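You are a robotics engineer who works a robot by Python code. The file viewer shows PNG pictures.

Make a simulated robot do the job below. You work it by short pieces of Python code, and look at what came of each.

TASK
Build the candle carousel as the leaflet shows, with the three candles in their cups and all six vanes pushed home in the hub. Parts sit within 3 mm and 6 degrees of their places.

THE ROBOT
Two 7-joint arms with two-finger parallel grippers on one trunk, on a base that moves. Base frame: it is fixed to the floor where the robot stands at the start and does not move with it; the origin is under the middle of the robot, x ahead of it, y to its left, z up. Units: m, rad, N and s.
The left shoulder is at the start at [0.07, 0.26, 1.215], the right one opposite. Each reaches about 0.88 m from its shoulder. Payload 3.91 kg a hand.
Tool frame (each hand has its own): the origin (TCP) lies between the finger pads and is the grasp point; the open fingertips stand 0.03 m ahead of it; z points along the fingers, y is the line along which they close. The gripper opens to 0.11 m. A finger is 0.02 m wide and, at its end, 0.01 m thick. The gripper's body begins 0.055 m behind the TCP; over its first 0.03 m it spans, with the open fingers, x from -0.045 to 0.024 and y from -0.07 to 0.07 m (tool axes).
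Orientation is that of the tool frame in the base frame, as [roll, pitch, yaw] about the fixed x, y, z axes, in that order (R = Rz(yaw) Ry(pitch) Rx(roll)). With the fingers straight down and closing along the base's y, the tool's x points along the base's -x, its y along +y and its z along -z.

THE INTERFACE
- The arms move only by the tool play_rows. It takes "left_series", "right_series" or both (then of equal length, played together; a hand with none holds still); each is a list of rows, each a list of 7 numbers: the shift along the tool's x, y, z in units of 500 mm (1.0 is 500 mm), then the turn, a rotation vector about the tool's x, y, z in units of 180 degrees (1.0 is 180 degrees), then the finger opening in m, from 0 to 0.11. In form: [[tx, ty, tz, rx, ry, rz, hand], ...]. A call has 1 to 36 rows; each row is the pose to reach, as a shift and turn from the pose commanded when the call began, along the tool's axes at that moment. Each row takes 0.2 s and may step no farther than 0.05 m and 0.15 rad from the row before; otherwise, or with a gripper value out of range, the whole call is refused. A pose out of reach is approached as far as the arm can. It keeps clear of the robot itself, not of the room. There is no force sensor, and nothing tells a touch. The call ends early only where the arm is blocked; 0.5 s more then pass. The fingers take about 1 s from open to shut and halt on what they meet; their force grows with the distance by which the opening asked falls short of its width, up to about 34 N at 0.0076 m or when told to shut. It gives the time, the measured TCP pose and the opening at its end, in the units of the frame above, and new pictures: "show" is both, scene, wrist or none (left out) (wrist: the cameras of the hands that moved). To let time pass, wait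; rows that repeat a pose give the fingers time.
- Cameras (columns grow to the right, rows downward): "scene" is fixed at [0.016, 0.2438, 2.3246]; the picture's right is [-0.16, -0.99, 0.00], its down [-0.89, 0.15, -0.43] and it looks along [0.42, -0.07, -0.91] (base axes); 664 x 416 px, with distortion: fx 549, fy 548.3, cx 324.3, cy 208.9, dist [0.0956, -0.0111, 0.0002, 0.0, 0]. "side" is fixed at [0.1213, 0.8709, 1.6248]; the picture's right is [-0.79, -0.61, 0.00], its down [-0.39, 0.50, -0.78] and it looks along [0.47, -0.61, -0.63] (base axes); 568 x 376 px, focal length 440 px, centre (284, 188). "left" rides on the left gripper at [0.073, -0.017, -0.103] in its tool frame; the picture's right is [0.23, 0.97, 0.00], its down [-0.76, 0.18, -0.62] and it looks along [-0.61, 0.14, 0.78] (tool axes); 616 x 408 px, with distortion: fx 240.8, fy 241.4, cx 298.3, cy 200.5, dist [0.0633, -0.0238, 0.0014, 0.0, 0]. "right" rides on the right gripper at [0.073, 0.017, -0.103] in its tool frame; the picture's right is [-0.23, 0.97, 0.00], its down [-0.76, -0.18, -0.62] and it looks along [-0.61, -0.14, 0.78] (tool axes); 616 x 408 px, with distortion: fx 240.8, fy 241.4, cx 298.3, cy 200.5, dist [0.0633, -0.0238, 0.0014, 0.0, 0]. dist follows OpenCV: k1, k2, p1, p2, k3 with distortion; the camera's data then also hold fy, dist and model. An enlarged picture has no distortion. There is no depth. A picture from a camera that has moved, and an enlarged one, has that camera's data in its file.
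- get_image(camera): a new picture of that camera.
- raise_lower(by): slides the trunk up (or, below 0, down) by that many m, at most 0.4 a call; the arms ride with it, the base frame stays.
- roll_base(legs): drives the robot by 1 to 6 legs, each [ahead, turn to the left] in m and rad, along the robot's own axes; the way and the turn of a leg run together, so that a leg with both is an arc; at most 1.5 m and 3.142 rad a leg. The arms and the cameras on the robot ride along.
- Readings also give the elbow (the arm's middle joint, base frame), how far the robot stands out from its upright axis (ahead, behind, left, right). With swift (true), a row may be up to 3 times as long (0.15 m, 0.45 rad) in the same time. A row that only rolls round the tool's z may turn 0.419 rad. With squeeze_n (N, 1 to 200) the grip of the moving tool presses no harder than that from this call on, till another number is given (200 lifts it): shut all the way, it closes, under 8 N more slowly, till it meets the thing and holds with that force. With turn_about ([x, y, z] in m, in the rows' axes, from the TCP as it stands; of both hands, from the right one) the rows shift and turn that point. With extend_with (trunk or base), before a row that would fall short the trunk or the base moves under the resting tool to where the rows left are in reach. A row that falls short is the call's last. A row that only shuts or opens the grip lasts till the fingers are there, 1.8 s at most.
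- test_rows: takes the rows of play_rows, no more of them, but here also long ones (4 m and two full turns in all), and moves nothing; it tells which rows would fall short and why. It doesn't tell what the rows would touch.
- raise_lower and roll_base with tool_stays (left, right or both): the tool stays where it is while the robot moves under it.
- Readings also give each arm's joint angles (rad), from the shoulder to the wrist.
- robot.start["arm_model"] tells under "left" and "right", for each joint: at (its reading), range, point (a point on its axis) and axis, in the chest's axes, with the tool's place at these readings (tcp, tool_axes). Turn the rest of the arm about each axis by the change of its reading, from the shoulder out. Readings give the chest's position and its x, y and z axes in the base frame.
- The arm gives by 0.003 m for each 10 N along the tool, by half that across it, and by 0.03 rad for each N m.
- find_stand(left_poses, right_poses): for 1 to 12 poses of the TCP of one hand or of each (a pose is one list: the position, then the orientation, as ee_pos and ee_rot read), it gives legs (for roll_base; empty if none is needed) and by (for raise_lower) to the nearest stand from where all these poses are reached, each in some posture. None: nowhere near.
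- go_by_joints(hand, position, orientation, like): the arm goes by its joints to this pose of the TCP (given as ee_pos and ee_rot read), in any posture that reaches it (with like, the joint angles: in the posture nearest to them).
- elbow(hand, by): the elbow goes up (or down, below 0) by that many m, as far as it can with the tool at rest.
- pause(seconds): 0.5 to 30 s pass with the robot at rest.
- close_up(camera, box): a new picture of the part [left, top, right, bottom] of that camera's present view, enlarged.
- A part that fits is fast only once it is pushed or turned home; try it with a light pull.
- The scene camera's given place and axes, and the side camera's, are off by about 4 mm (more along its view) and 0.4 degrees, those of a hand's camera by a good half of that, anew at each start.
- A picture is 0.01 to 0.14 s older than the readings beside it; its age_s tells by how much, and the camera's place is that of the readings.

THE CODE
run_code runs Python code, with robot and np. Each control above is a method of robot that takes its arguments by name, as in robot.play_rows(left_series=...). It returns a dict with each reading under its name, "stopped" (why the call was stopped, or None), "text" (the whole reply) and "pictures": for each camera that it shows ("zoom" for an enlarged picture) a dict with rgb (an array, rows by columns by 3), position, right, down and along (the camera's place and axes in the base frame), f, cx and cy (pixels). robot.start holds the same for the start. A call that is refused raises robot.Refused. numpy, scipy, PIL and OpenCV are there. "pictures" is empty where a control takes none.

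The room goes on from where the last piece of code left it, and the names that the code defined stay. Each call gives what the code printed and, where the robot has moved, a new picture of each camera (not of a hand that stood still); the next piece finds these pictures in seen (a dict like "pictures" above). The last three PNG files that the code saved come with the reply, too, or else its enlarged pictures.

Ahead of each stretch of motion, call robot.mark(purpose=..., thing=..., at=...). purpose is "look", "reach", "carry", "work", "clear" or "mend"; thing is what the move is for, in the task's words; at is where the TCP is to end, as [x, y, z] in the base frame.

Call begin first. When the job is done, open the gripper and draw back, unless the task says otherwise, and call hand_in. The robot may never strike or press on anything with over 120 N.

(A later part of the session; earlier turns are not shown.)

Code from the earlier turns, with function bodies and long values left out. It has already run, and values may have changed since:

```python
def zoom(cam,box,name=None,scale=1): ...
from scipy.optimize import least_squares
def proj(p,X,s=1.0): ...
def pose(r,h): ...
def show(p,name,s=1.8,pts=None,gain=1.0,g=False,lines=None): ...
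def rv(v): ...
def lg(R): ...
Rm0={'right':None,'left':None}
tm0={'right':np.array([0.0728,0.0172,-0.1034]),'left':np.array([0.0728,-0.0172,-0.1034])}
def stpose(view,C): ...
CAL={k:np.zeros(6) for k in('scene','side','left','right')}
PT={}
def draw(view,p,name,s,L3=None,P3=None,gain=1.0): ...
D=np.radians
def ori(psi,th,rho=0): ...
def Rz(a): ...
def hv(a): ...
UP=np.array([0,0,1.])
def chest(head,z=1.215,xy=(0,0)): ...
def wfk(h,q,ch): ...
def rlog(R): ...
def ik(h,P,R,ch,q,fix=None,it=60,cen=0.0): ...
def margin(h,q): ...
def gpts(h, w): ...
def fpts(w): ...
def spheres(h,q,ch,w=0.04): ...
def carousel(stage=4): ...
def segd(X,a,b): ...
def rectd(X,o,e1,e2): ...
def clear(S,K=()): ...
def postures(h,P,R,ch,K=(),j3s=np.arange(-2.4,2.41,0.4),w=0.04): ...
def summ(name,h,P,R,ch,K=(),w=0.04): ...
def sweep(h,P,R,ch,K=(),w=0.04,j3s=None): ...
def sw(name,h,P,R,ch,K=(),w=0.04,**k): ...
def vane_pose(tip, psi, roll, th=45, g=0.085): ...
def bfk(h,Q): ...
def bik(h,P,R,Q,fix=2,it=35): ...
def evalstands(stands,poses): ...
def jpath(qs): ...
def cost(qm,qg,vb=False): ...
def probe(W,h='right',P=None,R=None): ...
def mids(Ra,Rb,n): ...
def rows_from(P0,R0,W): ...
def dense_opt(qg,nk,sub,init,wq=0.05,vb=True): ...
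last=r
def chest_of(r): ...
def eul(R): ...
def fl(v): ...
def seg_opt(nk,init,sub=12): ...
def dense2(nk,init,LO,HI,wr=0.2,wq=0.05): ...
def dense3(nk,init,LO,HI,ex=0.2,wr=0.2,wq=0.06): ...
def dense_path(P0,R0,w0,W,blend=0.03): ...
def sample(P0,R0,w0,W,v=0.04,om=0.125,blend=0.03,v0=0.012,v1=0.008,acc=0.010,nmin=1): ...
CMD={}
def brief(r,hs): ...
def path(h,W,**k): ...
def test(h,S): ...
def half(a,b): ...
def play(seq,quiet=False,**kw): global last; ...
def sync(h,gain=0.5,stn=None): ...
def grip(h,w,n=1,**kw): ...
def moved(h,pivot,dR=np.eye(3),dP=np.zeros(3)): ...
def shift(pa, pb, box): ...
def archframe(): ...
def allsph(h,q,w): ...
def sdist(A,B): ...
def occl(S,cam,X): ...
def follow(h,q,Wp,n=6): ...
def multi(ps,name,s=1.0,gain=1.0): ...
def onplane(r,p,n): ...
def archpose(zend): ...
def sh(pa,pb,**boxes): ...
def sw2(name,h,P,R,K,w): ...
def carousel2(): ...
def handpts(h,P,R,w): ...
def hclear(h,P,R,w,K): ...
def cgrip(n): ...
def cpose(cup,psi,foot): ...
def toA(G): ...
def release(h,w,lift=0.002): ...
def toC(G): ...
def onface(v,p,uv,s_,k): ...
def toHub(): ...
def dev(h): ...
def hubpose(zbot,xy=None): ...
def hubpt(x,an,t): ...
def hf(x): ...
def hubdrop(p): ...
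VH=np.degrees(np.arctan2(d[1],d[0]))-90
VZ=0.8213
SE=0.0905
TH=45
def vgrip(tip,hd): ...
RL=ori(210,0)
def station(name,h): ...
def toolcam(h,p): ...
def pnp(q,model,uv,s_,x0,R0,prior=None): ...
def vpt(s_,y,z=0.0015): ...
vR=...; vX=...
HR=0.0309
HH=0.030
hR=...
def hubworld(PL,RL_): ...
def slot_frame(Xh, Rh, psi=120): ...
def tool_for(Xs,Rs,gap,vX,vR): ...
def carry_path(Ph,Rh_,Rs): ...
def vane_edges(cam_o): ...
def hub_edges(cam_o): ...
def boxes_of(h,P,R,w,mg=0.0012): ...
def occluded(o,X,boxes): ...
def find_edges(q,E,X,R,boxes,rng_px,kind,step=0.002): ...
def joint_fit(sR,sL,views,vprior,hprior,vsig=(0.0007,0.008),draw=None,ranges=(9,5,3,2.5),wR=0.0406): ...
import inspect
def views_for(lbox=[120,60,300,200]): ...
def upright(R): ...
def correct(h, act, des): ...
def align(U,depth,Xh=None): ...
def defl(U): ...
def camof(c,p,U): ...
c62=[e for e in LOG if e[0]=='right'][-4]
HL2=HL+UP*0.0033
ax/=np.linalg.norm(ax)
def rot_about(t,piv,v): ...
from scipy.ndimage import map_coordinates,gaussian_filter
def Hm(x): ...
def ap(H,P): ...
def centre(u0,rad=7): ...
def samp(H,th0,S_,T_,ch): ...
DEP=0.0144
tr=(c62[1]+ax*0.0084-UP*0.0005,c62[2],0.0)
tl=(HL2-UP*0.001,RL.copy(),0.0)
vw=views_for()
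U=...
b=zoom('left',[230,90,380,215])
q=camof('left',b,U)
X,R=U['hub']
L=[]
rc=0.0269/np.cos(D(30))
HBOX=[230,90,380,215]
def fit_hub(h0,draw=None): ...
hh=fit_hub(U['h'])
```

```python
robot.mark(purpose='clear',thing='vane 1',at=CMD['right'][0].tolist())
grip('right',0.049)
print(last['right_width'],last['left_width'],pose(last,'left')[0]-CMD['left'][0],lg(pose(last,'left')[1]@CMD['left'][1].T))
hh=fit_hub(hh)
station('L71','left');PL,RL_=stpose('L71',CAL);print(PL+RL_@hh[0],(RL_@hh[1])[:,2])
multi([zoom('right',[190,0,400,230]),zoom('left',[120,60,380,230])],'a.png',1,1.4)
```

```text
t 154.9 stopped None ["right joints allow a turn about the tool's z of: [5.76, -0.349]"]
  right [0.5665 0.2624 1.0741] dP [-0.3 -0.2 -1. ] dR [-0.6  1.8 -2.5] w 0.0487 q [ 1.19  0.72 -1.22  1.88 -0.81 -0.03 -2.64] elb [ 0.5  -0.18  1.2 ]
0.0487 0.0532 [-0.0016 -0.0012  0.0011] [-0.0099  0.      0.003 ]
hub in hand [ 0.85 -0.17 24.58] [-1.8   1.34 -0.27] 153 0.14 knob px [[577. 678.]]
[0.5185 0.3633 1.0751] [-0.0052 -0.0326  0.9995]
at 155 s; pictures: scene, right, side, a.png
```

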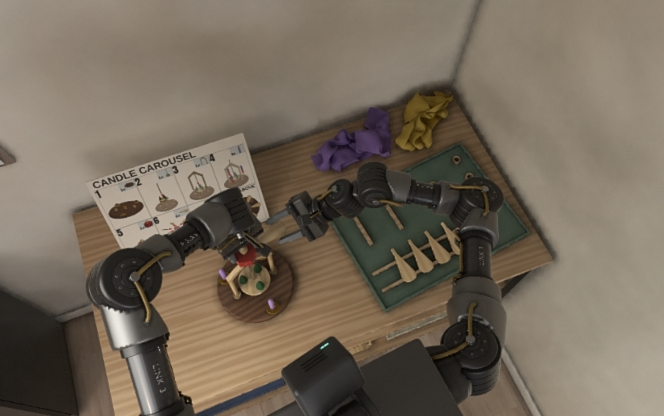

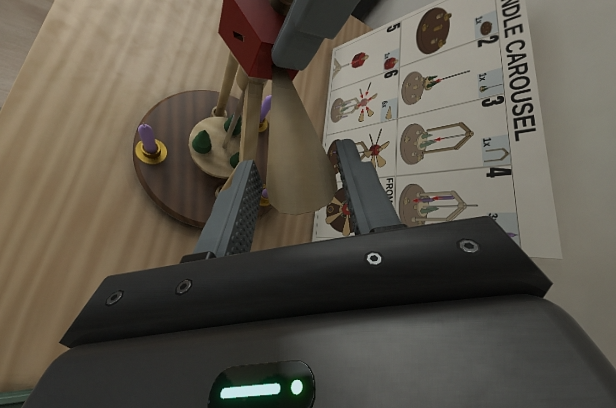

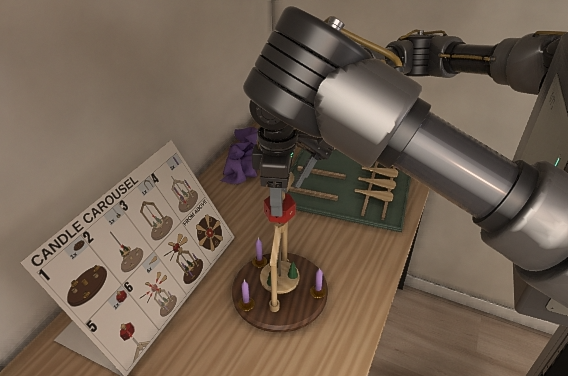

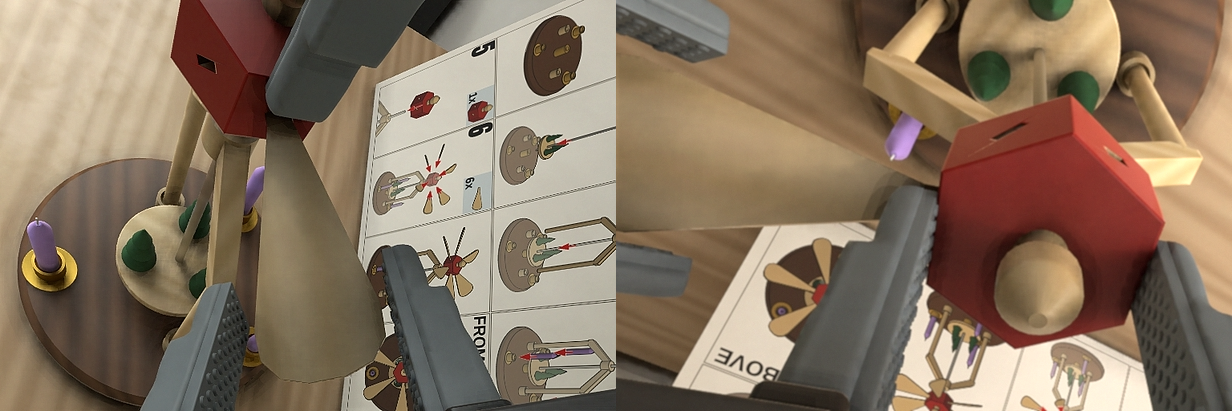

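```python
Xh0=np.array([0.5198,0.3637,1.0747]);OFFL=np.array([0,0.0008,-0.0007])
def holder(hd):
    R=Rz(hd)@hh[1].T;return (Xh0-R@hh[0]+OFFL,R,0.0)
VHD={'V5':19.3,'V4':19.15,'V3':18.5,'V2':18.6,'V1':17.9}
def fetch_plan(name,hd0):
    GV,RV=vgrip(PT[name],VHD[name]);preV=GV+UP*0.022-hv(VH)*0.006
    P,R,w=CMD['right']
    S=path('right',[(P-R[:,2]*0.05,R,w,0.02),((0.55,0.08,1.05),R@rv(lg(R.T@RV)*0.4),w,0.08),(preV+UP*0.05,RV,w,0.03),(preV,RV,w)],v0=0.008)
    n0=next(i for i,s in enumerate(S) if np.linalg.norm(s[0]-P)>0.045)
    SL=[tuple(CMD['left'])]*n0+path('left',[holder(hd0+20)+(0.01,),holder(hd0+40)+(0.01,),holder(hd0+60)])
    return GV,RV,preV,S,SL
print(Rz(210).round(2),U['hub'][1].round(2))
GV,RV,preV,S,SL=fetch_plan('V5',210);print(len(S),len(SL),SL[-1][0])
ok=test('right',S) and test('left',SL)
if ok:
    robot.mark(purpose='reach',thing='vane 2 (left hand turns the hub to the next slot)',at=preV.tolist())
    play({'right':S,'left':SL});HD=270
    hh=fit_hub(hh);station('L72','left');PL,RL_=stpose('L72',CAL);print(PL+RL_@hh[0],(RL_@hh[1])[:,2])
    station('R72','right')
```

```text
[[-0.87  0.5   0.  ]
 [-0.5  -0.87  0.  ]
 [ 0.    0.    1.  ]] [[-0.86  0.5  -0.01]
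 [-0.5  -0.86 -0.02]
 [-0.02 -0.01  1.  ]]
22 15 [0.5188 0.366  1.0985]
every row is in reach
every row is in reach
t 159.7 stopped None ["left joints allow a turn about the tool's z of: [1.222, -4.887]", "right joints allow a turn about the tool's z of: [5.236, -0.698]"]
  right [ 0.4622 -0.0725  0.8624] dP [-0.4  0.5  0. ] dR [0.9 0.8 5.3] w 0.0487 q [ 0.14  1.24 -1.36  2.24  0.66 -0.8  -2.2 ] elb [ 0.29 -0.37  1.15]
  left [0.5184 0.366  1.1003] dP [-0.4  0.   1.8] dR [-6.7  2.2  0.3] w 0.0532 q [ 1.9   0.06 -1.88  1.54 -1.24  0.32 -1.94] elb [0.36 0.55 1.41]
hub in hand [ 0.79 -0.14 24.49] [-1.5   1.3  -0.37] 133 0.15 knob px [[579.1 680.1]]
[0.5197 0.3643 1.0753] [-0.0037  0.0058  1.    ]
at 160 s; pictures: scene, right, left, side, 373_zoom.png
```

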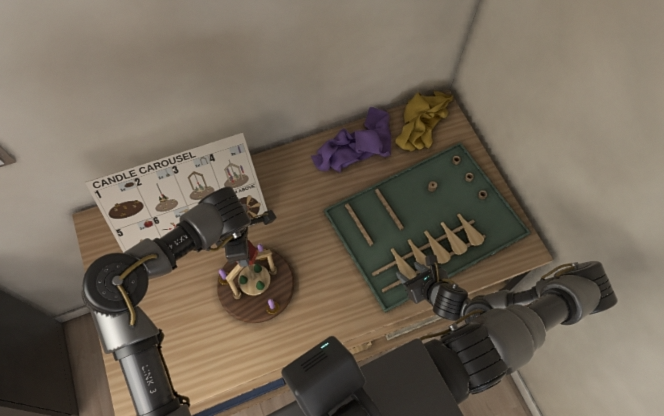

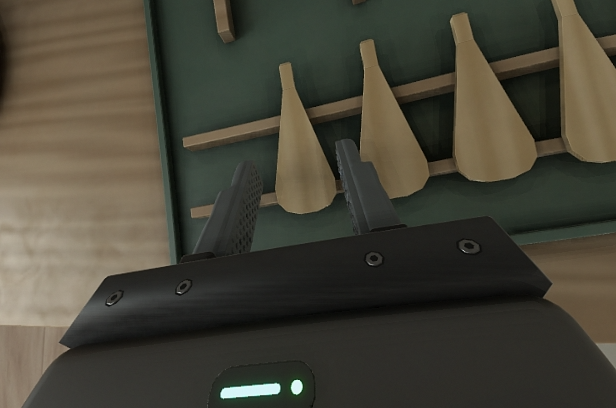

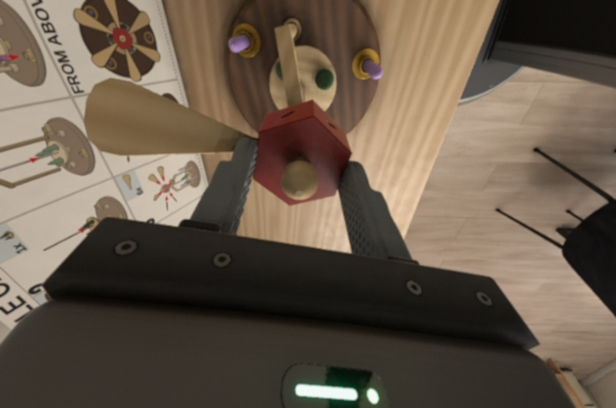

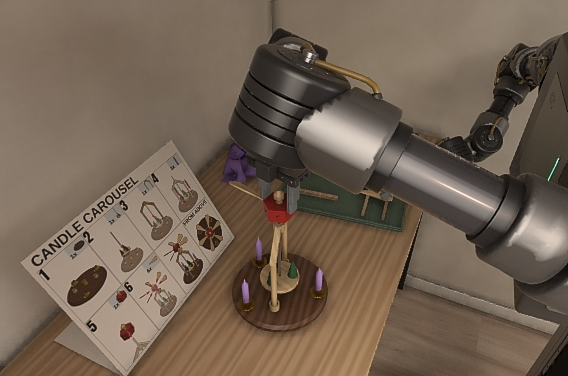

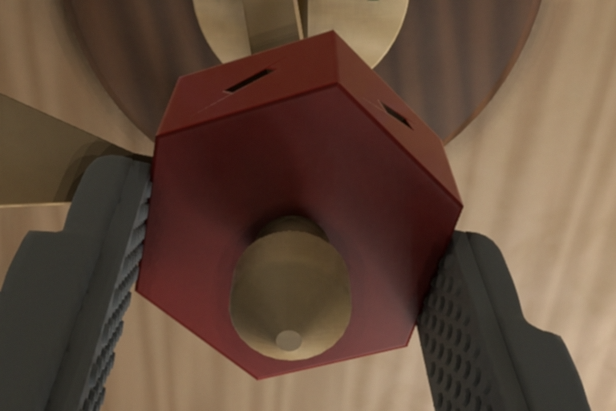

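```python
def fit_vane(v0,w,draw=None,sig=(0.002,0.02),flat=None,ranges=(12,6,3,2)):
    # vane pose in the right tool frame; flat: tool pose, if the vane lies level on the rails
    p=zoom('right',[225,20,395,235]);t=toolcam('right',p);x=np.zeros(6);bx=boxes_of('right',np.zeros(3),np.eye(3),w)
    un=lambda x:(v0[0]+v0[1]@x[:3],v0[1]@rv(x[3:]))
    sg=np.array([sig[0]]*3+[sig[1]]*3)
    if flat: sg=np.array([.003,.003,.0007,.004,.004,.03])
    for rg in ranges:
        X,R=un(x);m_=find_edges(t,vane_edges(R.T@(t['position']-X)),X,R,bx,rg,'vane',0.0015)
        Pm,uv_,nn=[np.array(z) for z in zip(*m_)]
        f=lambda x:np.r_[((proj(t,un(x)[0]+Pm@un(x)[1].T)-uv_)*nn).sum(1),x/sg]
        s=least_squares(f,x,x_scale=.001,loss='soft_l1',f_scale=.4);x=s.x
    X,R=un(x);print('vane shift',(x[:3]*1000).round(2),np.degrees(x[3:]).round(2),len(Pm),np.median(np.abs(s.fun[:-6])).round(2))
    if draw: show(p,draw,1.0,lines=[proj(t,X+np.array(e_)@R.T) for e_ in vane_edges(R.T@(t['position']-X))],gain=1.5,pts=uv_[::3])
    return X,R
def measure_pick(name,st):
    P,R=stpose(st,CAL);Xv=np.r_[PT[name][:2],VZ];Rv=Rz(VHD[name])
    X,Rr=fit_vane((R.T@(Xv-P),R.T@Rv),0.0487,'a.png',flat=True)
    Xw=P+R@X;Rw=R@Rr;hd=np.degrees(np.arctan2(Rw[1,0],Rw[0,0]));print(Xw,hd,'hand vs cmd',(P-CMD['right'][0])*1000)
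    return Xw,hd,P-CMD['right'][0]
Xw,hd,off=measure_pick('V5','R72')
```

```text
vane shift [-0.59  0.28  0.76] [-0.   -0.37  0.09] 145 0.08
[ 0.5577 -0.0394  0.8221] 19.390627339567406 hand vs cmd [-0.0358  0.3356 -0.359 ]
at 160 s; pictures: a.png
```

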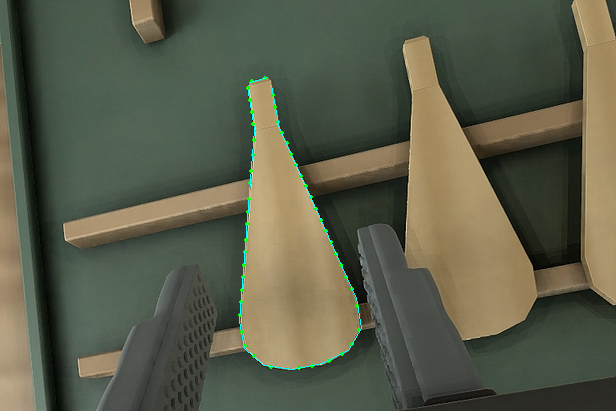

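```python
for hd_ in(270,330,30,90,150):
    Pl,Rl,_=holder(hd_);Xs,Rs=slot_frame(Xh0,Rz(hd_));Pr,Rr=tool_for(Xs,Rs,-0.017,vX,vR)
    A_,GA=handpts('left',Pl,Rl,0.053);B_,GB=handpts('right',Pr,Rr,0.049)
    dd=np.linalg.norm(A_[:,None,:3]-B_[None,:,:3],axis=2)-A_[:,None,3]-B_[None,:,3];i,j=np.unravel_index(dd.argmin(),dd.shape)
    print(hd_,dd.min().round(4),GA[i].round(3),GB[j].round(3))
def pick(name,Xw,hd,off,label):
    GV,RV=vgrip(Xw,hd);GV=GV-np.r_[off[:2]*0.5,0]
    assert last['right_width']>0.047
    robot.mark(purpose='reach',thing=label,at=GV.tolist())
    play({'right':path('right',[(GV,RV,0.049)],v=0.008)})
    if dev('right')<0.003:
        grip('right',0.0);return True
pick('V5',Xw,hd,off,'vane 2')
v=fit_vane((vX,vR),0.0406,'a.png')
```

```text
270 0.0331 [ 0.08  -0.019 -0.111  0.02 ] [ 0.08   0.019 -0.111  0.02 ]
330 0.0569 [0.01  0.036 0.027 0.   ] [ 0.01  -0.024  0.027  0.   ]
30 0.0433 [ 0.01   0.041 -0.004  0.   ] [0.01  0.034 0.027 0.   ]
90 0.0514 [-0.01   0.041 -0.004  0.   ] [0.01  0.034 0.027 0.   ]
150 0.0563 [-0.01  -0.036  0.027  0.   ] [ 0.01  -0.024  0.027  0.   ]
t 161.0 stopped None ["right joints allow a turn about the tool's z of: [5.236, -0.698]"]
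  right [ 0.4691 -0.0717  0.8397] dP [ 1.4 -0.4 -0.7] dR [0.9 0.8 3.7] w 0.0487 q [ 0.14  1.2  -1.36  2.16  0.63 -0.77 -2.18] elb [ 0.29 -0.36  1.14]
t 162.0 stopped None ["right joints allow a turn about the tool's z of: [5.236, -0.698]"]
  right [ 0.4693 -0.072   0.8398] dP [ 1.6 -0.7 -0.6] dR [2.3 1.2 3.1] w 0.0407 q [ 0.14  1.2  -1.36  2.16  0.63 -0.77 -2.17] elb [ 0.29 -0.36  1.14]
vane shift [-0.12 -0.13  0.98] [ 0.15 -0.33 -0.05] 123 0.11
at 162 s; pictures: scene, right, side, a.png
```

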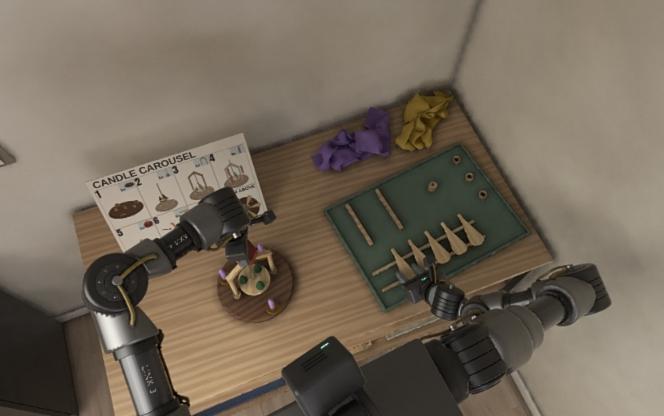

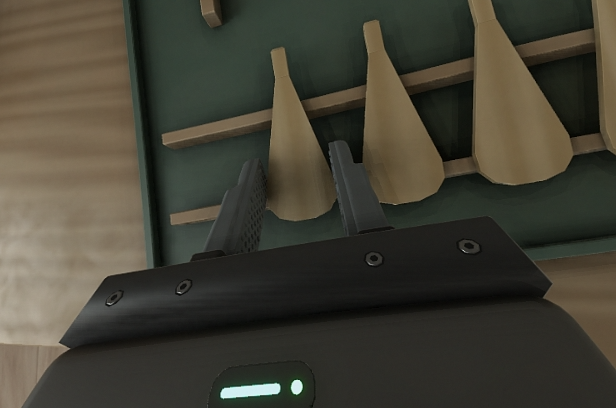

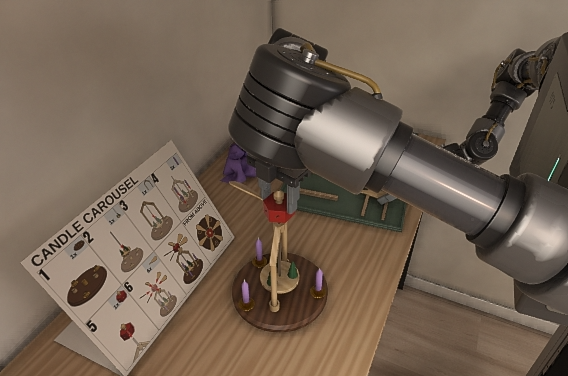

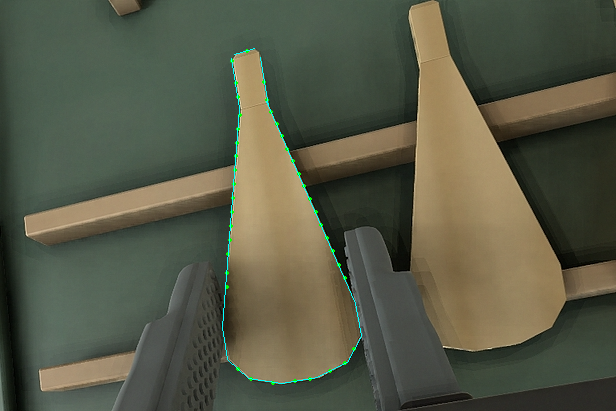

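```python
OFFR=np.array([0.0006,0.0012,-0.0004])
def lbox():
    PL,RL_=CMD['left'][:2];Xs,Rs=slot_frame(PL+RL_@hh[0],RL_@hh[1])
    pts=np.array([Xs+Rs@np.array(d) for d in[(0.03,0,0),(0,.02,0),(0,-.02,0),(-.075,.02,0),(-.075,-.02,0)]])
    c=(pts-PL)@RL_-tm0['left'];c=c@Rm0['left'];u=c[:,:2]/c[:,2:];r2=(u**2).sum(1,keepdims=True);u=u*(1+.0633*r2-.0238*r2**2)*241+[298.3,200.5]
    lo=np.maximum(u.min(0)-8,0);hi=np.minimum(u.max(0)+8,[616,408]);return [int(lo[0]),int(lo[1]),int(hi[0]),int(hi[1])]
NS=[80]
def look(v,h,draw='a.png',vsig=(0.0007,0.008)):
    NS[0]+=1;a,b='R%d'%NS[0],'L%d'%NS[0];station(a,'right');station(b,'left')
    vw=[('right',zoom('right',[215,10,335,100])),('left',zoom('left',lbox())),('right',zoom('right',[190,0,400,230])),('scene',zoom('scene',[215,195,326,265])),('left',zoom('left',HBOX))]
    U=joint_fit(a,b,vw,v,h,vsig=vsig,draw=draw);defl(U);return U
def carry(v,label,gap=0.005):
    station('Ltmp','left');PL,RL_=stpose('Ltmp',CAL);Xs,Rs=slot_frame(PL+RL_@hh[0],RL_@hh[1])
    Ph,Rh_=tool_for(Xs,Rs,gap,*v);Ph=Ph-OFFR;S=carry_path(Ph,Rh_,Rs)
    if test('right',S):
        robot.mark(purpose='carry',thing=label,at=Ph.tolist());play({'right':S});return True
print(lbox(),Rm0['left'].round(2))
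if carry(v,'vane 2'):
    v=fit_vane(v,0.0406);U=look(v,hh)
```

```text
[170, 0, 320, 166] [[ 0.23 -0.76 -0.61]
 [ 0.97  0.18  0.14]
 [-0.   -0.62  0.78]]
every row is in reach
t 166.7 stopped None ["right joints allow a turn about the tool's z of: [5.76, -0.349]"]
  right [0.573  0.2481 1.0772] dP [ 0.1  0.4 -0.6] dR [-0.9 -1.2 -1.5] w 0.0407 q [ 1.21  0.75 -1.23  1.9  -0.83 -0.02 -2.63] elb [ 0.5  -0.19  1.2 ]
vane shift [ 0.11 -0.1  -0.05] [-0.04  0.25 -0.03] 116 0.1
['right/vane n33 med0.15', 'right/hub n31 med0.28', 'left/vane n41 med0.21', 'left/hub n32 med0.16', 'right/vane n90 med0.20', 'right/hub n37 med0.39', 'scene/vane n65 med0.84', 'scene/hub n36 med0.40', 'left/vane n7 med0.91', 'left/hub n50 med0.32']
tip from slot mouth (along, wide, thin) mm [-4.88  0.76  0.76] turn (roll,pitch,yaw) deg [-0.41  0.39 -0.32] | vane in hand [-0.1  0.1  0.1] [-0.1  0.1 -0.1] hub in hand [-0.2 -0.   0.2] [-0.  -0.3  0.2]
  left give [-0.6 -0.4  0.7] rot [4.1 4.  1. ]
  right give [ 0.3  0.2 -0.2] rot [-1.4  2.7  1.5]
  hub [0.2 0.4 0.1] tilt [-3.1 11.1]
at 167 s; pictures: scene, right, side, a.png, a2.png
```

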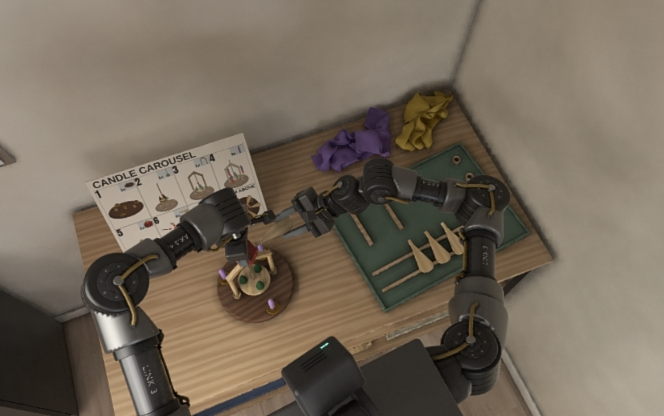

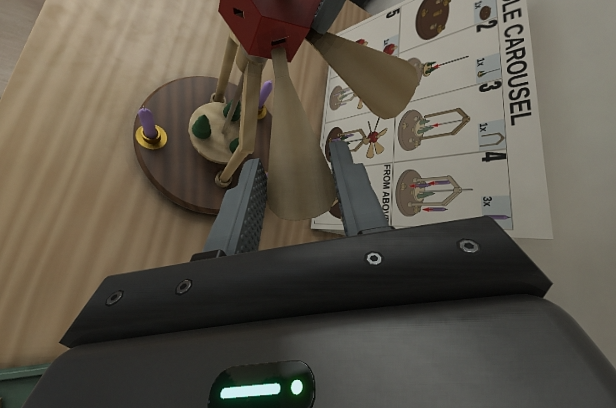

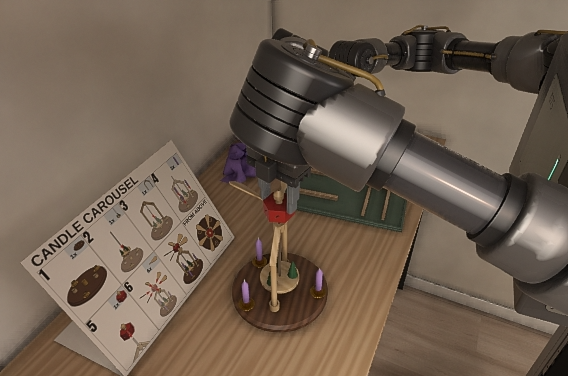

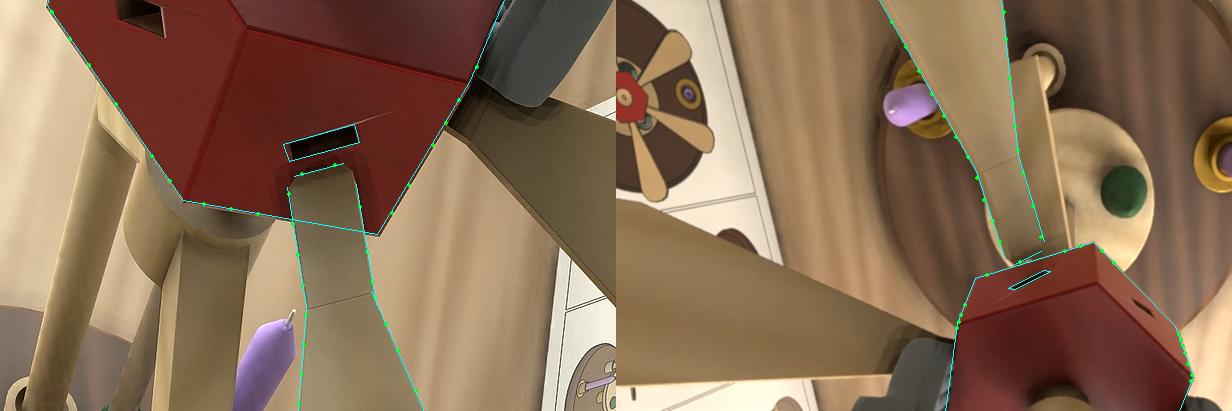

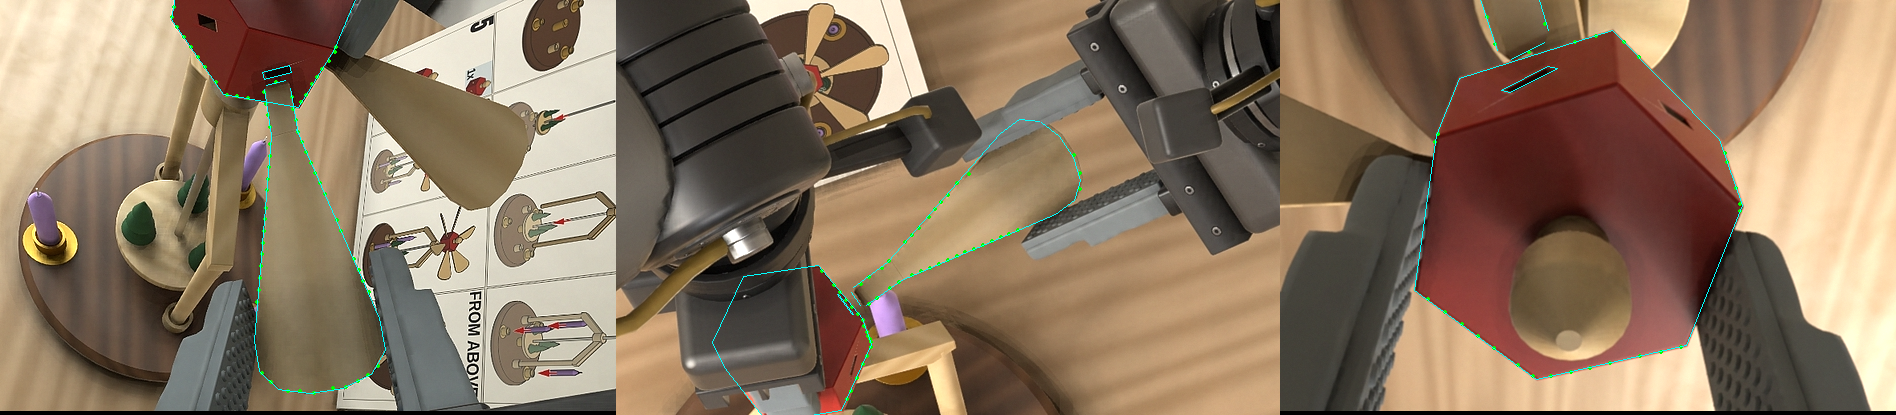

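```python
def enter(U,label,to=0.0035,gain=0.9):
    Rs=U['Rs'];d=U['d'];dR=Rs@U['vane'][1].T;tip=U['vane'][0]+(CMD['right'][0]-U['right'][0])
    A=moved('right',tip,dR,Rs@np.array([max(0.001,-d[0]-0.0015),-d[1]*gain,-d[2]*gain]))
    B=(A[0]+Rs[:,0]*(to-d[0]-max(0.001,-d[0]-0.0015)),A[1],A[2])
    robot.mark(purpose='carry',thing=label,at=B[0].tolist())
    play({'right':path('right',[A+(0.001,),B],v=0.003)})
enter(U,'vane 2');U=look(U['v'],hh)
```

```text
t 167.6 stopped None ["right joints allow a turn about the tool's z of: [5.76, -0.349]"]
  right [0.5707 0.2542 1.0763] dP [ 0.3 -1.6 -1.1] dR [ 3.1  0.3 -0.1] w 0.0407 q [ 1.21  0.73 -1.23  1.88 -0.83 -0.01 -2.63] elb [ 0.5  -0.18  1.2 ]
['right/vane n24 med0.18', 'right/hub n39 med0.40', 'left/vane n39 med0.28', 'left/hub n31 med0.17', 'right/vane n80 med0.22', 'right/hub n42 med0.29', 'scene/vane n70 med0.28', 'scene/hub n36 med0.25', 'left/vane n4 med0.73', 'left/hub n53 med0.21']
tip from slot mouth (along, wide, thin) mm [ 3.04  0.06 -0.37] turn (roll,pitch,yaw) deg [0.06 0.15 0.14] | vane in hand [ 0.3 -0.1 -0.4] [0.1 0.3 0.2] hub in hand [-0.2 -0.   0.1] [-0.1 -0.2  0.2]
  left give [-0.7  0.1  1.4] rot [3.9 3.3 0.9]
  right give [-0.3  0.7 -0.8] rot [-1.5 -1.2  0.2]
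  hub [-0.4 -0.1  0.4] tilt [-1.5  9.4]
at 168 s; pictures: scene, right, side, a.png, a2.png
```

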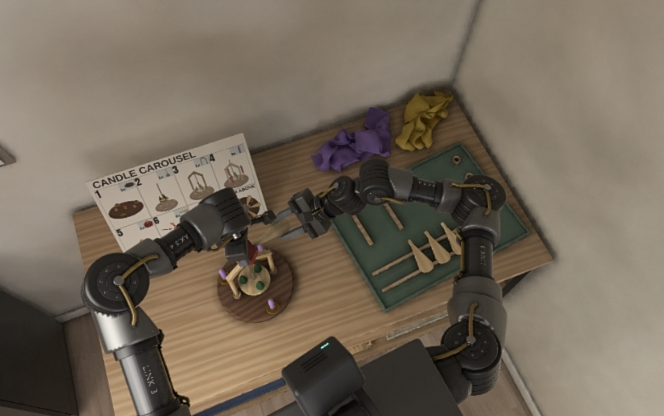

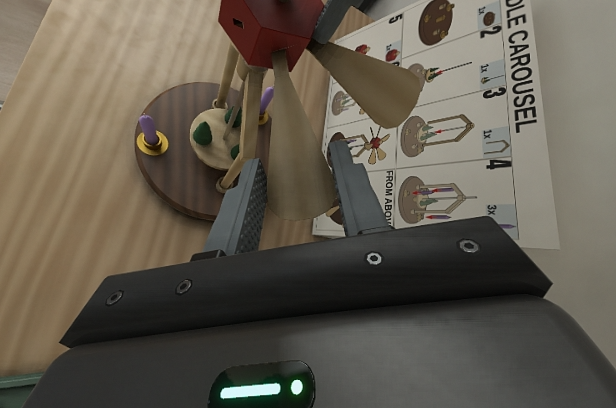

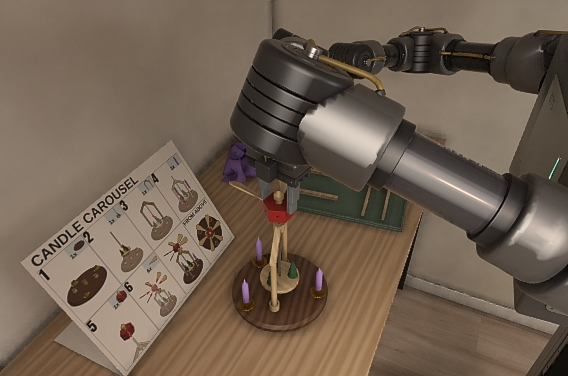

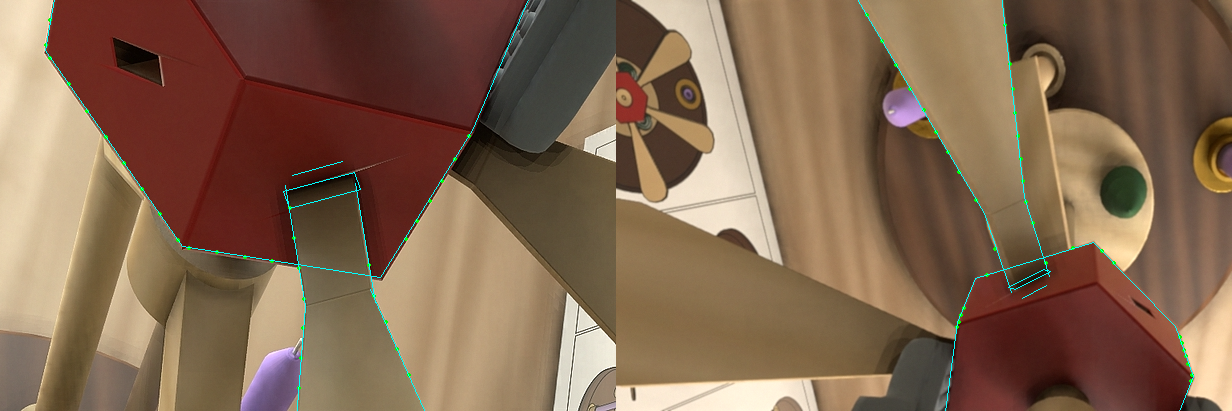

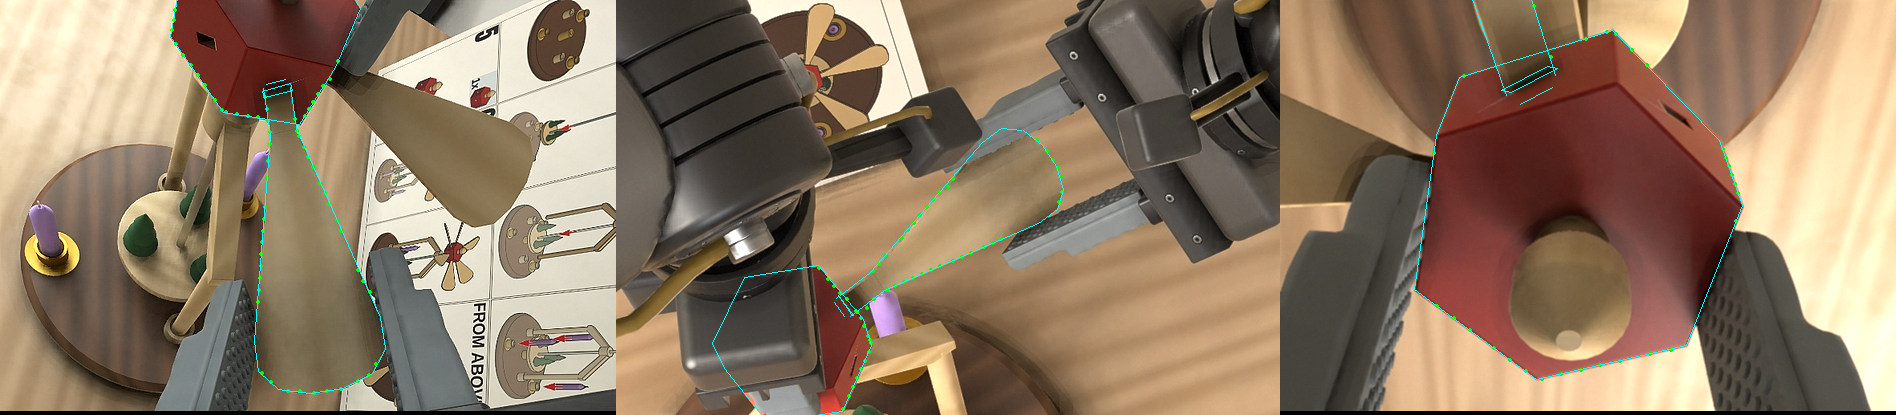

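```python
def loaded(base,F):
    (PL,RL_,_),(PR,RR,_),ax=base;n_=np.cross(UP,ax)
    return (PL-ax*0.00019*F,rv(n_*0.0012*F)@RL_,0.0),(PR+ax*0.00021*F,rv(-n_*0.00055*F)@RR,0.0)
def press(U,label,F=12):
    global BASE
    ax=U['Rs'][:,0].copy();P,R,w=CMD['right'];rest=DEP-U['d'][0]
    BASE=(tuple(CMD['left']),(P+ax*rest,R,0.0),ax)
    n=int(np.ceil((rest-0.0015)/0.004));SR=[(P+ax*(rest-0.0015)*(i+1)/n,R,0.0) for i in range(n)];SL=[BASE[0]]*n
    for f_ in(F/3,2*F/3,F):
        l,r=loaded(BASE,f_);SL.append(l);SR.append(r)
    robot.mark(purpose='work',thing=label,at=SR[-1][0].tolist());play({'right':SR,'left':SL})
press(U,'vane 2');U=look(U['v'],hh)
```

```text
t 169.1 stopped None ["left joints allow a turn about the tool's z of: [1.222, -4.887]", "right joints allow a turn about the tool's z of: [5.76, -0.349]"]
  right [0.5659 0.2639 1.0769] dP [ 2.4 -3.9 -0.4] dR [-13.7  -6.9  -8.1] w 0.0407 q [ 1.22  0.71 -1.23  1.89 -0.84 -0.05 -2.6 ] elb [ 0.5  -0.17  1.2 ]
  left [0.5177 0.3682 1.1002] dP [-2.3  4.2  1.6] dR [15.8 12.4  4.2] w 0.0532 q [ 1.92  0.05 -1.91  1.54 -1.22  0.34 -1.93] elb [0.35 0.55 1.42]
['right/vane n19 med0.14', 'right/hub n41 med0.40', 'left/vane n44 med0.14', 'left/hub n30 med0.17', 'right/vane n69 med0.23', 'right/hub n44 med0.31', 'scene/vane n59 med0.29', 'scene/hub n41 med0.14', 'left/vane n6 med0.20', 'left/hub n52 med0.21']
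tip from slot mouth (along, wide, thin) mm [10.41  0.19 -0.79] turn (roll,pitch,yaw) deg [0.37 1.52 0.22] | vane in hand [-0.1  0.   0.1] [0. 0. 0.] hub in hand [-0.2  0.   0.1] [-0.1 -0.2  0.2]
  left give [ 3.8 -0.8  1.3] rot [  2.2 -18.8  -8.1]
  right give [-4.  -0.1 -0.2] rot [ 0.3 17.3  4.1]
  hub [-1.   2.4  0.8] tilt [0.5 0.2]
at 169 s; pictures: scene, right, side, a.png, a2.png
```

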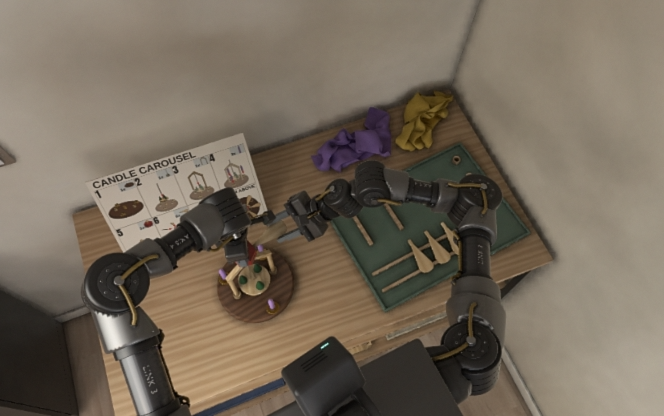

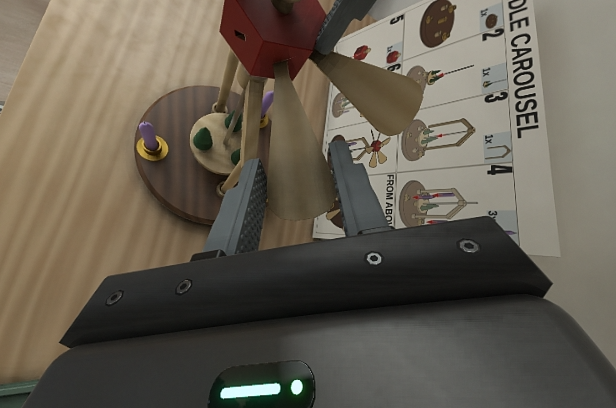

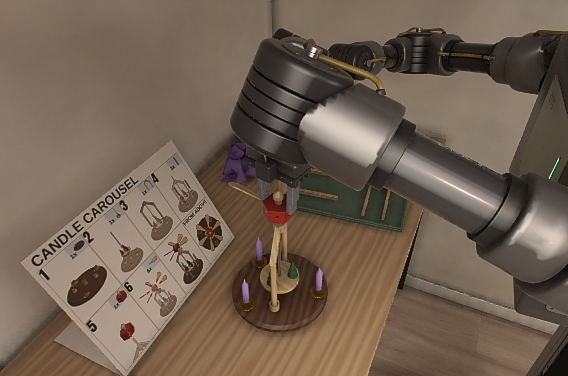

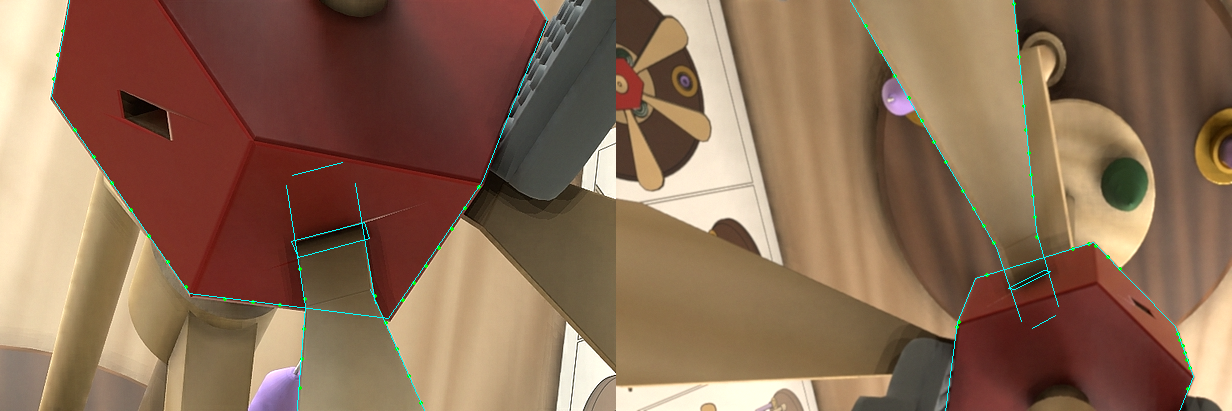

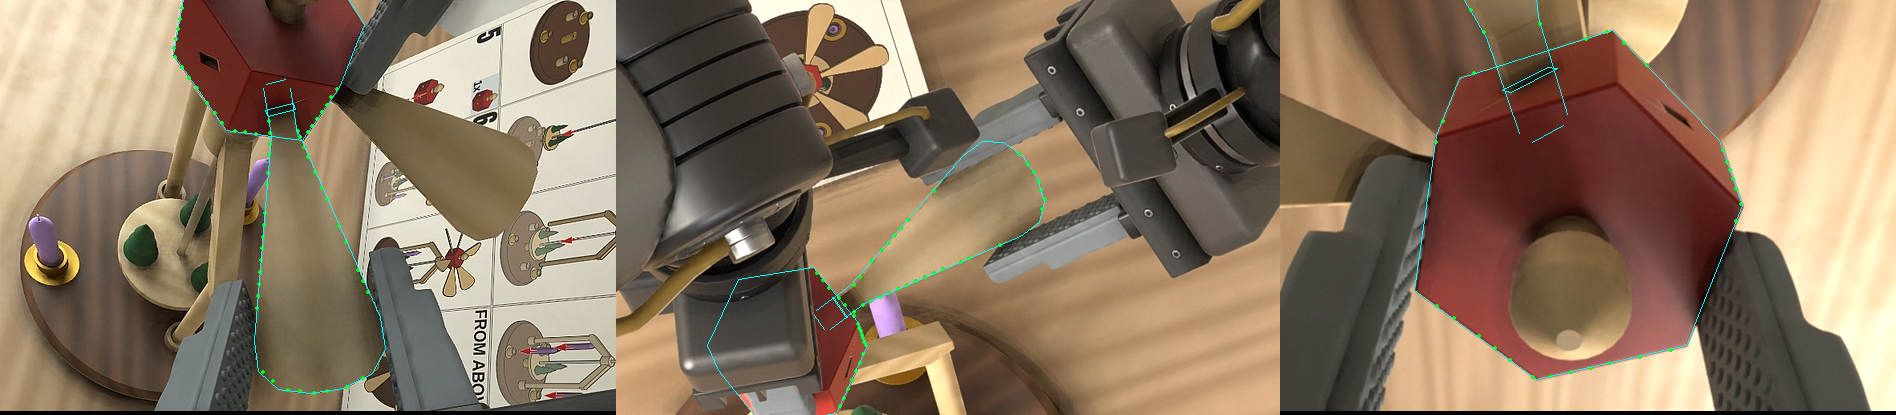

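```python
def feed(tl,tr,Rs,F):
    ax=Rs[:,0];n_=np.cross(UP,ax)
    return (tl[0]-ax*0.00021*F,rv(n_*0.00115*F)@tl[1],0.0),(tr[0]+(ax*0.00019-Rs[:,2]*0.00004)*F,rv(-Rs[:,1]*0.0008*F)@tr[1],0.0)
tl,tr=align(U,U['d'][0]+0.0012);tl,tr=feed(tl,tr,U['Rs'],7)
for h,t in(('left',tl),('right',tr)): print(h,((t[0]-CMD[h][0])*1000).round(1),(lg(t[1]@CMD[h][1].T)*1000).round(1))
robot.mark(purpose='work',thing='vane 2',at=tr[0].tolist())
play({'right':path('right',[tr],v=0.003,nmin=4),'left':path('left',[tl],v=0.003,nmin=4)})
U=look(U['v'],hh)
```

```text
left [ 1.7 -3.7 -0.8] [-6.8 -4.6  0. ]
right [ 0.7 -0.2 -2.6] [28.1  8.4 15.3]
t 170.2 stopped None ["left joints allow a turn about the tool's z of: [1.222, -4.887]", "right joints allow a turn about the tool's z of: [5.76, -0.349]"]
  right [0.5678 0.2636 1.0735] dP [ 3.6 -4.  -1.2] dR [-15.1  -9.  -12. ] w 0.0407 q [ 1.2   0.72 -1.23  1.88 -0.81 -0.02 -2.63] elb [ 0.5  -0.18  1.2 ]
  left [0.5198 0.3646 1.0995] dP [-1.9  4.3  1.7] dR [17.5 17.   1.2] w 0.0532 q [ 1.92  0.04 -1.91  1.53 -1.22  0.34 -1.94] elb [0.36 0.55 1.42]
['right/vane n18 med0.10', 'right/hub n44 med0.30', 'left/vane n44 med0.18', 'left/hub n27 med0.28', 'right/vane n69 med0.17', 'right/hub n46 med0.21', 'scene/vane n62 med0.19', 'scene/hub n27 med0.48', 'left/vane n7 med0.41', 'left/hub n51 med0.40']
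tip from slot mouth (along, wide, thin) mm [12.1   0.44 -1.02] turn (roll,pitch,yaw) deg [-0.16  0.27 -0.14] | vane in hand [-0.4  0.1  0.2] [-0.1  0.1 -0.1] hub in hand [-0.7  0.  -0. ] [-0.1  0.3  0.4]
  left give [ 3.9 -1.1  0.9] rot [  5.1 -19.8 -13.5]
  right give [-5.6  0.2 -0.9] rot [-1.1 22.9  1.3]
  hub [ 1.  -0.5 -0. ] tilt [ 1.4 -3.5]
at 170 s; pictures: scene, left, side, a.png, a2.png
```

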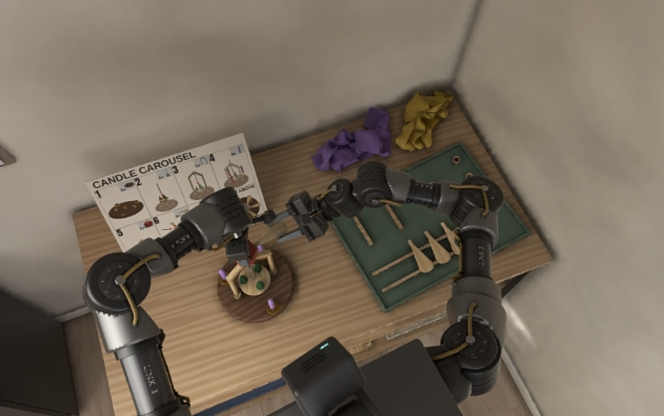

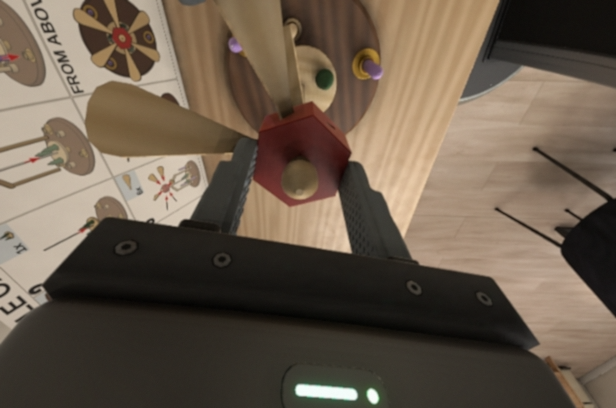

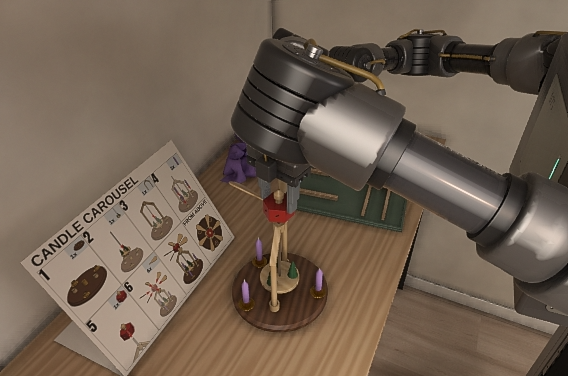

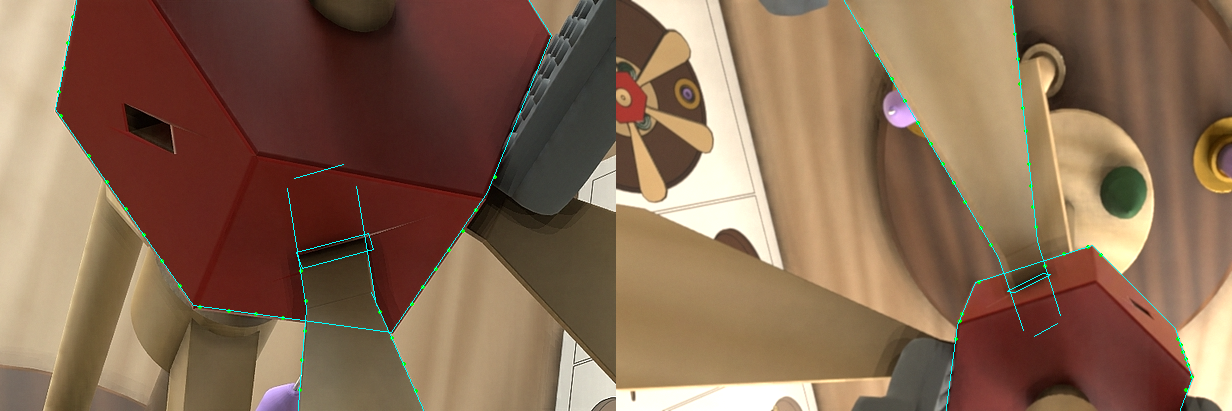

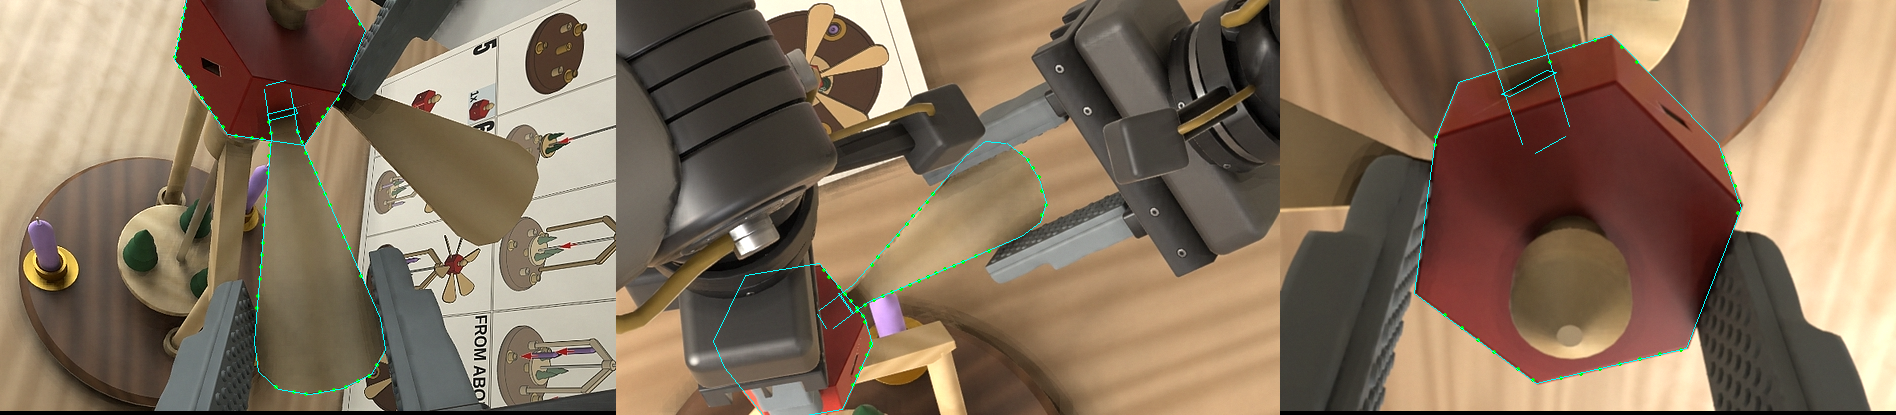

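```python
h2=fit_hub(hh);h2=fit_hub(h2)
U=look(U['v'],h2,draw=None)
def fit_seated(U,k,draw=None,boxR=None,boxL=None):
    # pose of a seated vane (k steps of 60 deg on from the working slot) against its slot
    Xs,Rs=slot_frame(*U['hub'],120+60*k);x=np.zeros(6);un=lambda x:(Xs+Rs@(np.array([DEP,0,0])+x[:3]),Rs@rv(x[3:]))
    vw=[camof(c,zoom(c,b),U) for c,b in(('right',boxR),('left',boxL)) if b]
    bx=boxes_of('right',*U['right'],.0406)+boxes_of('left',*U['left'],0.0532)+[(*U['hub'],np.array([-.027,-.027,-.031]),np.array([.027,.027,.001]))]
    for rg in(10,5,3,2):
        X,R=un(x);M=[(q,*[np.array(z) for z in zip(*find_edges(q,vane_edges(R.T@(q['position']-X)),X,R,bx,rg,'vane'))]) for q in vw]
        f=lambda x:np.concatenate([((proj(q,un(x)[0]+Pm@un(x)[1].T)-uv_)*nn).sum(1) for q,Pm,uv_,nn in M]+[x/np.array([.003,.001,.001,.03,.03,.03])])
        s=least_squares(f,x,x_scale=.001,loss='soft_l1',f_scale=.4);x=s.x
    print('seated vane',k,'depth,wide,thin',(x[:3]*1000+[DEP*1000,0,0]).round(2),'turn',np.degrees(x[3:]).round(2),[len(m[1]) for m in M],np.median(np.abs(s.fun[:-6])).round(2))
    X,R=un(x)
    if draw: multi([show(q,None,1.0,lines=[proj(q,X+np.array(e_)@R.T) for e_ in vane_edges(R.T@(q['position']-X))],gain=1.5) for q in vw],draw)
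fit_seated(U,1,'a.png',[290,30,440,150],[75,70,265,175])
multi([zoom('right',[255,45,315,100]),zoom('left',[255,85,320,135])],'b.png',1.3,2.0)
```

```text
hub in hand [ 0.76 -0.16 24.31] [-1.7   3.41 -0.11] 115 0.17 knob px [[580.6 670.3]]
hub in hand [ 0.75 -0.16 24.31] [-1.74  3.37 -0.17] 138 0.33 knob px [[580.3 670.6]]
['right/vane n17 med0.06', 'right/hub n43 med0.28', 'left/vane n40 med0.15', 'left/hub n24 med0.15', 'right/vane n69 med0.17', 'right/hub n46 med0.29', 'scene/vane n61 med0.22', 'scene/hub n26 med0.23', 'left/vane n7 med0.19', 'left/hub n51 med0.25']
tip from slot mouth (along, wide, thin) mm [12.02  0.29 -0.87] turn (roll,pitch,yaw) deg [0.6  1.64 0.63] | vane in hand [-0.  -0.   0.1] [0.  0.1 0. ] hub in hand [-0.1 -0.   0.1] [-0.  -0.1  0.3]
  left give [ 4.1 -1.   0.8] rot [  4.9 -19.6 -13.4]
  right give [-5.7  0.2 -0.8] rot [-1.1 22.9  1.7]
  hub [ 1. -1.  0.] tilt [  3.5 -31.8]
seated vane 1 depth,wide,thin [14.24  0.63 -0.56] turn [0.48 2.02 2.15] [85, 50] 0.21
at 170 s; pictures: a.png, b.png
```

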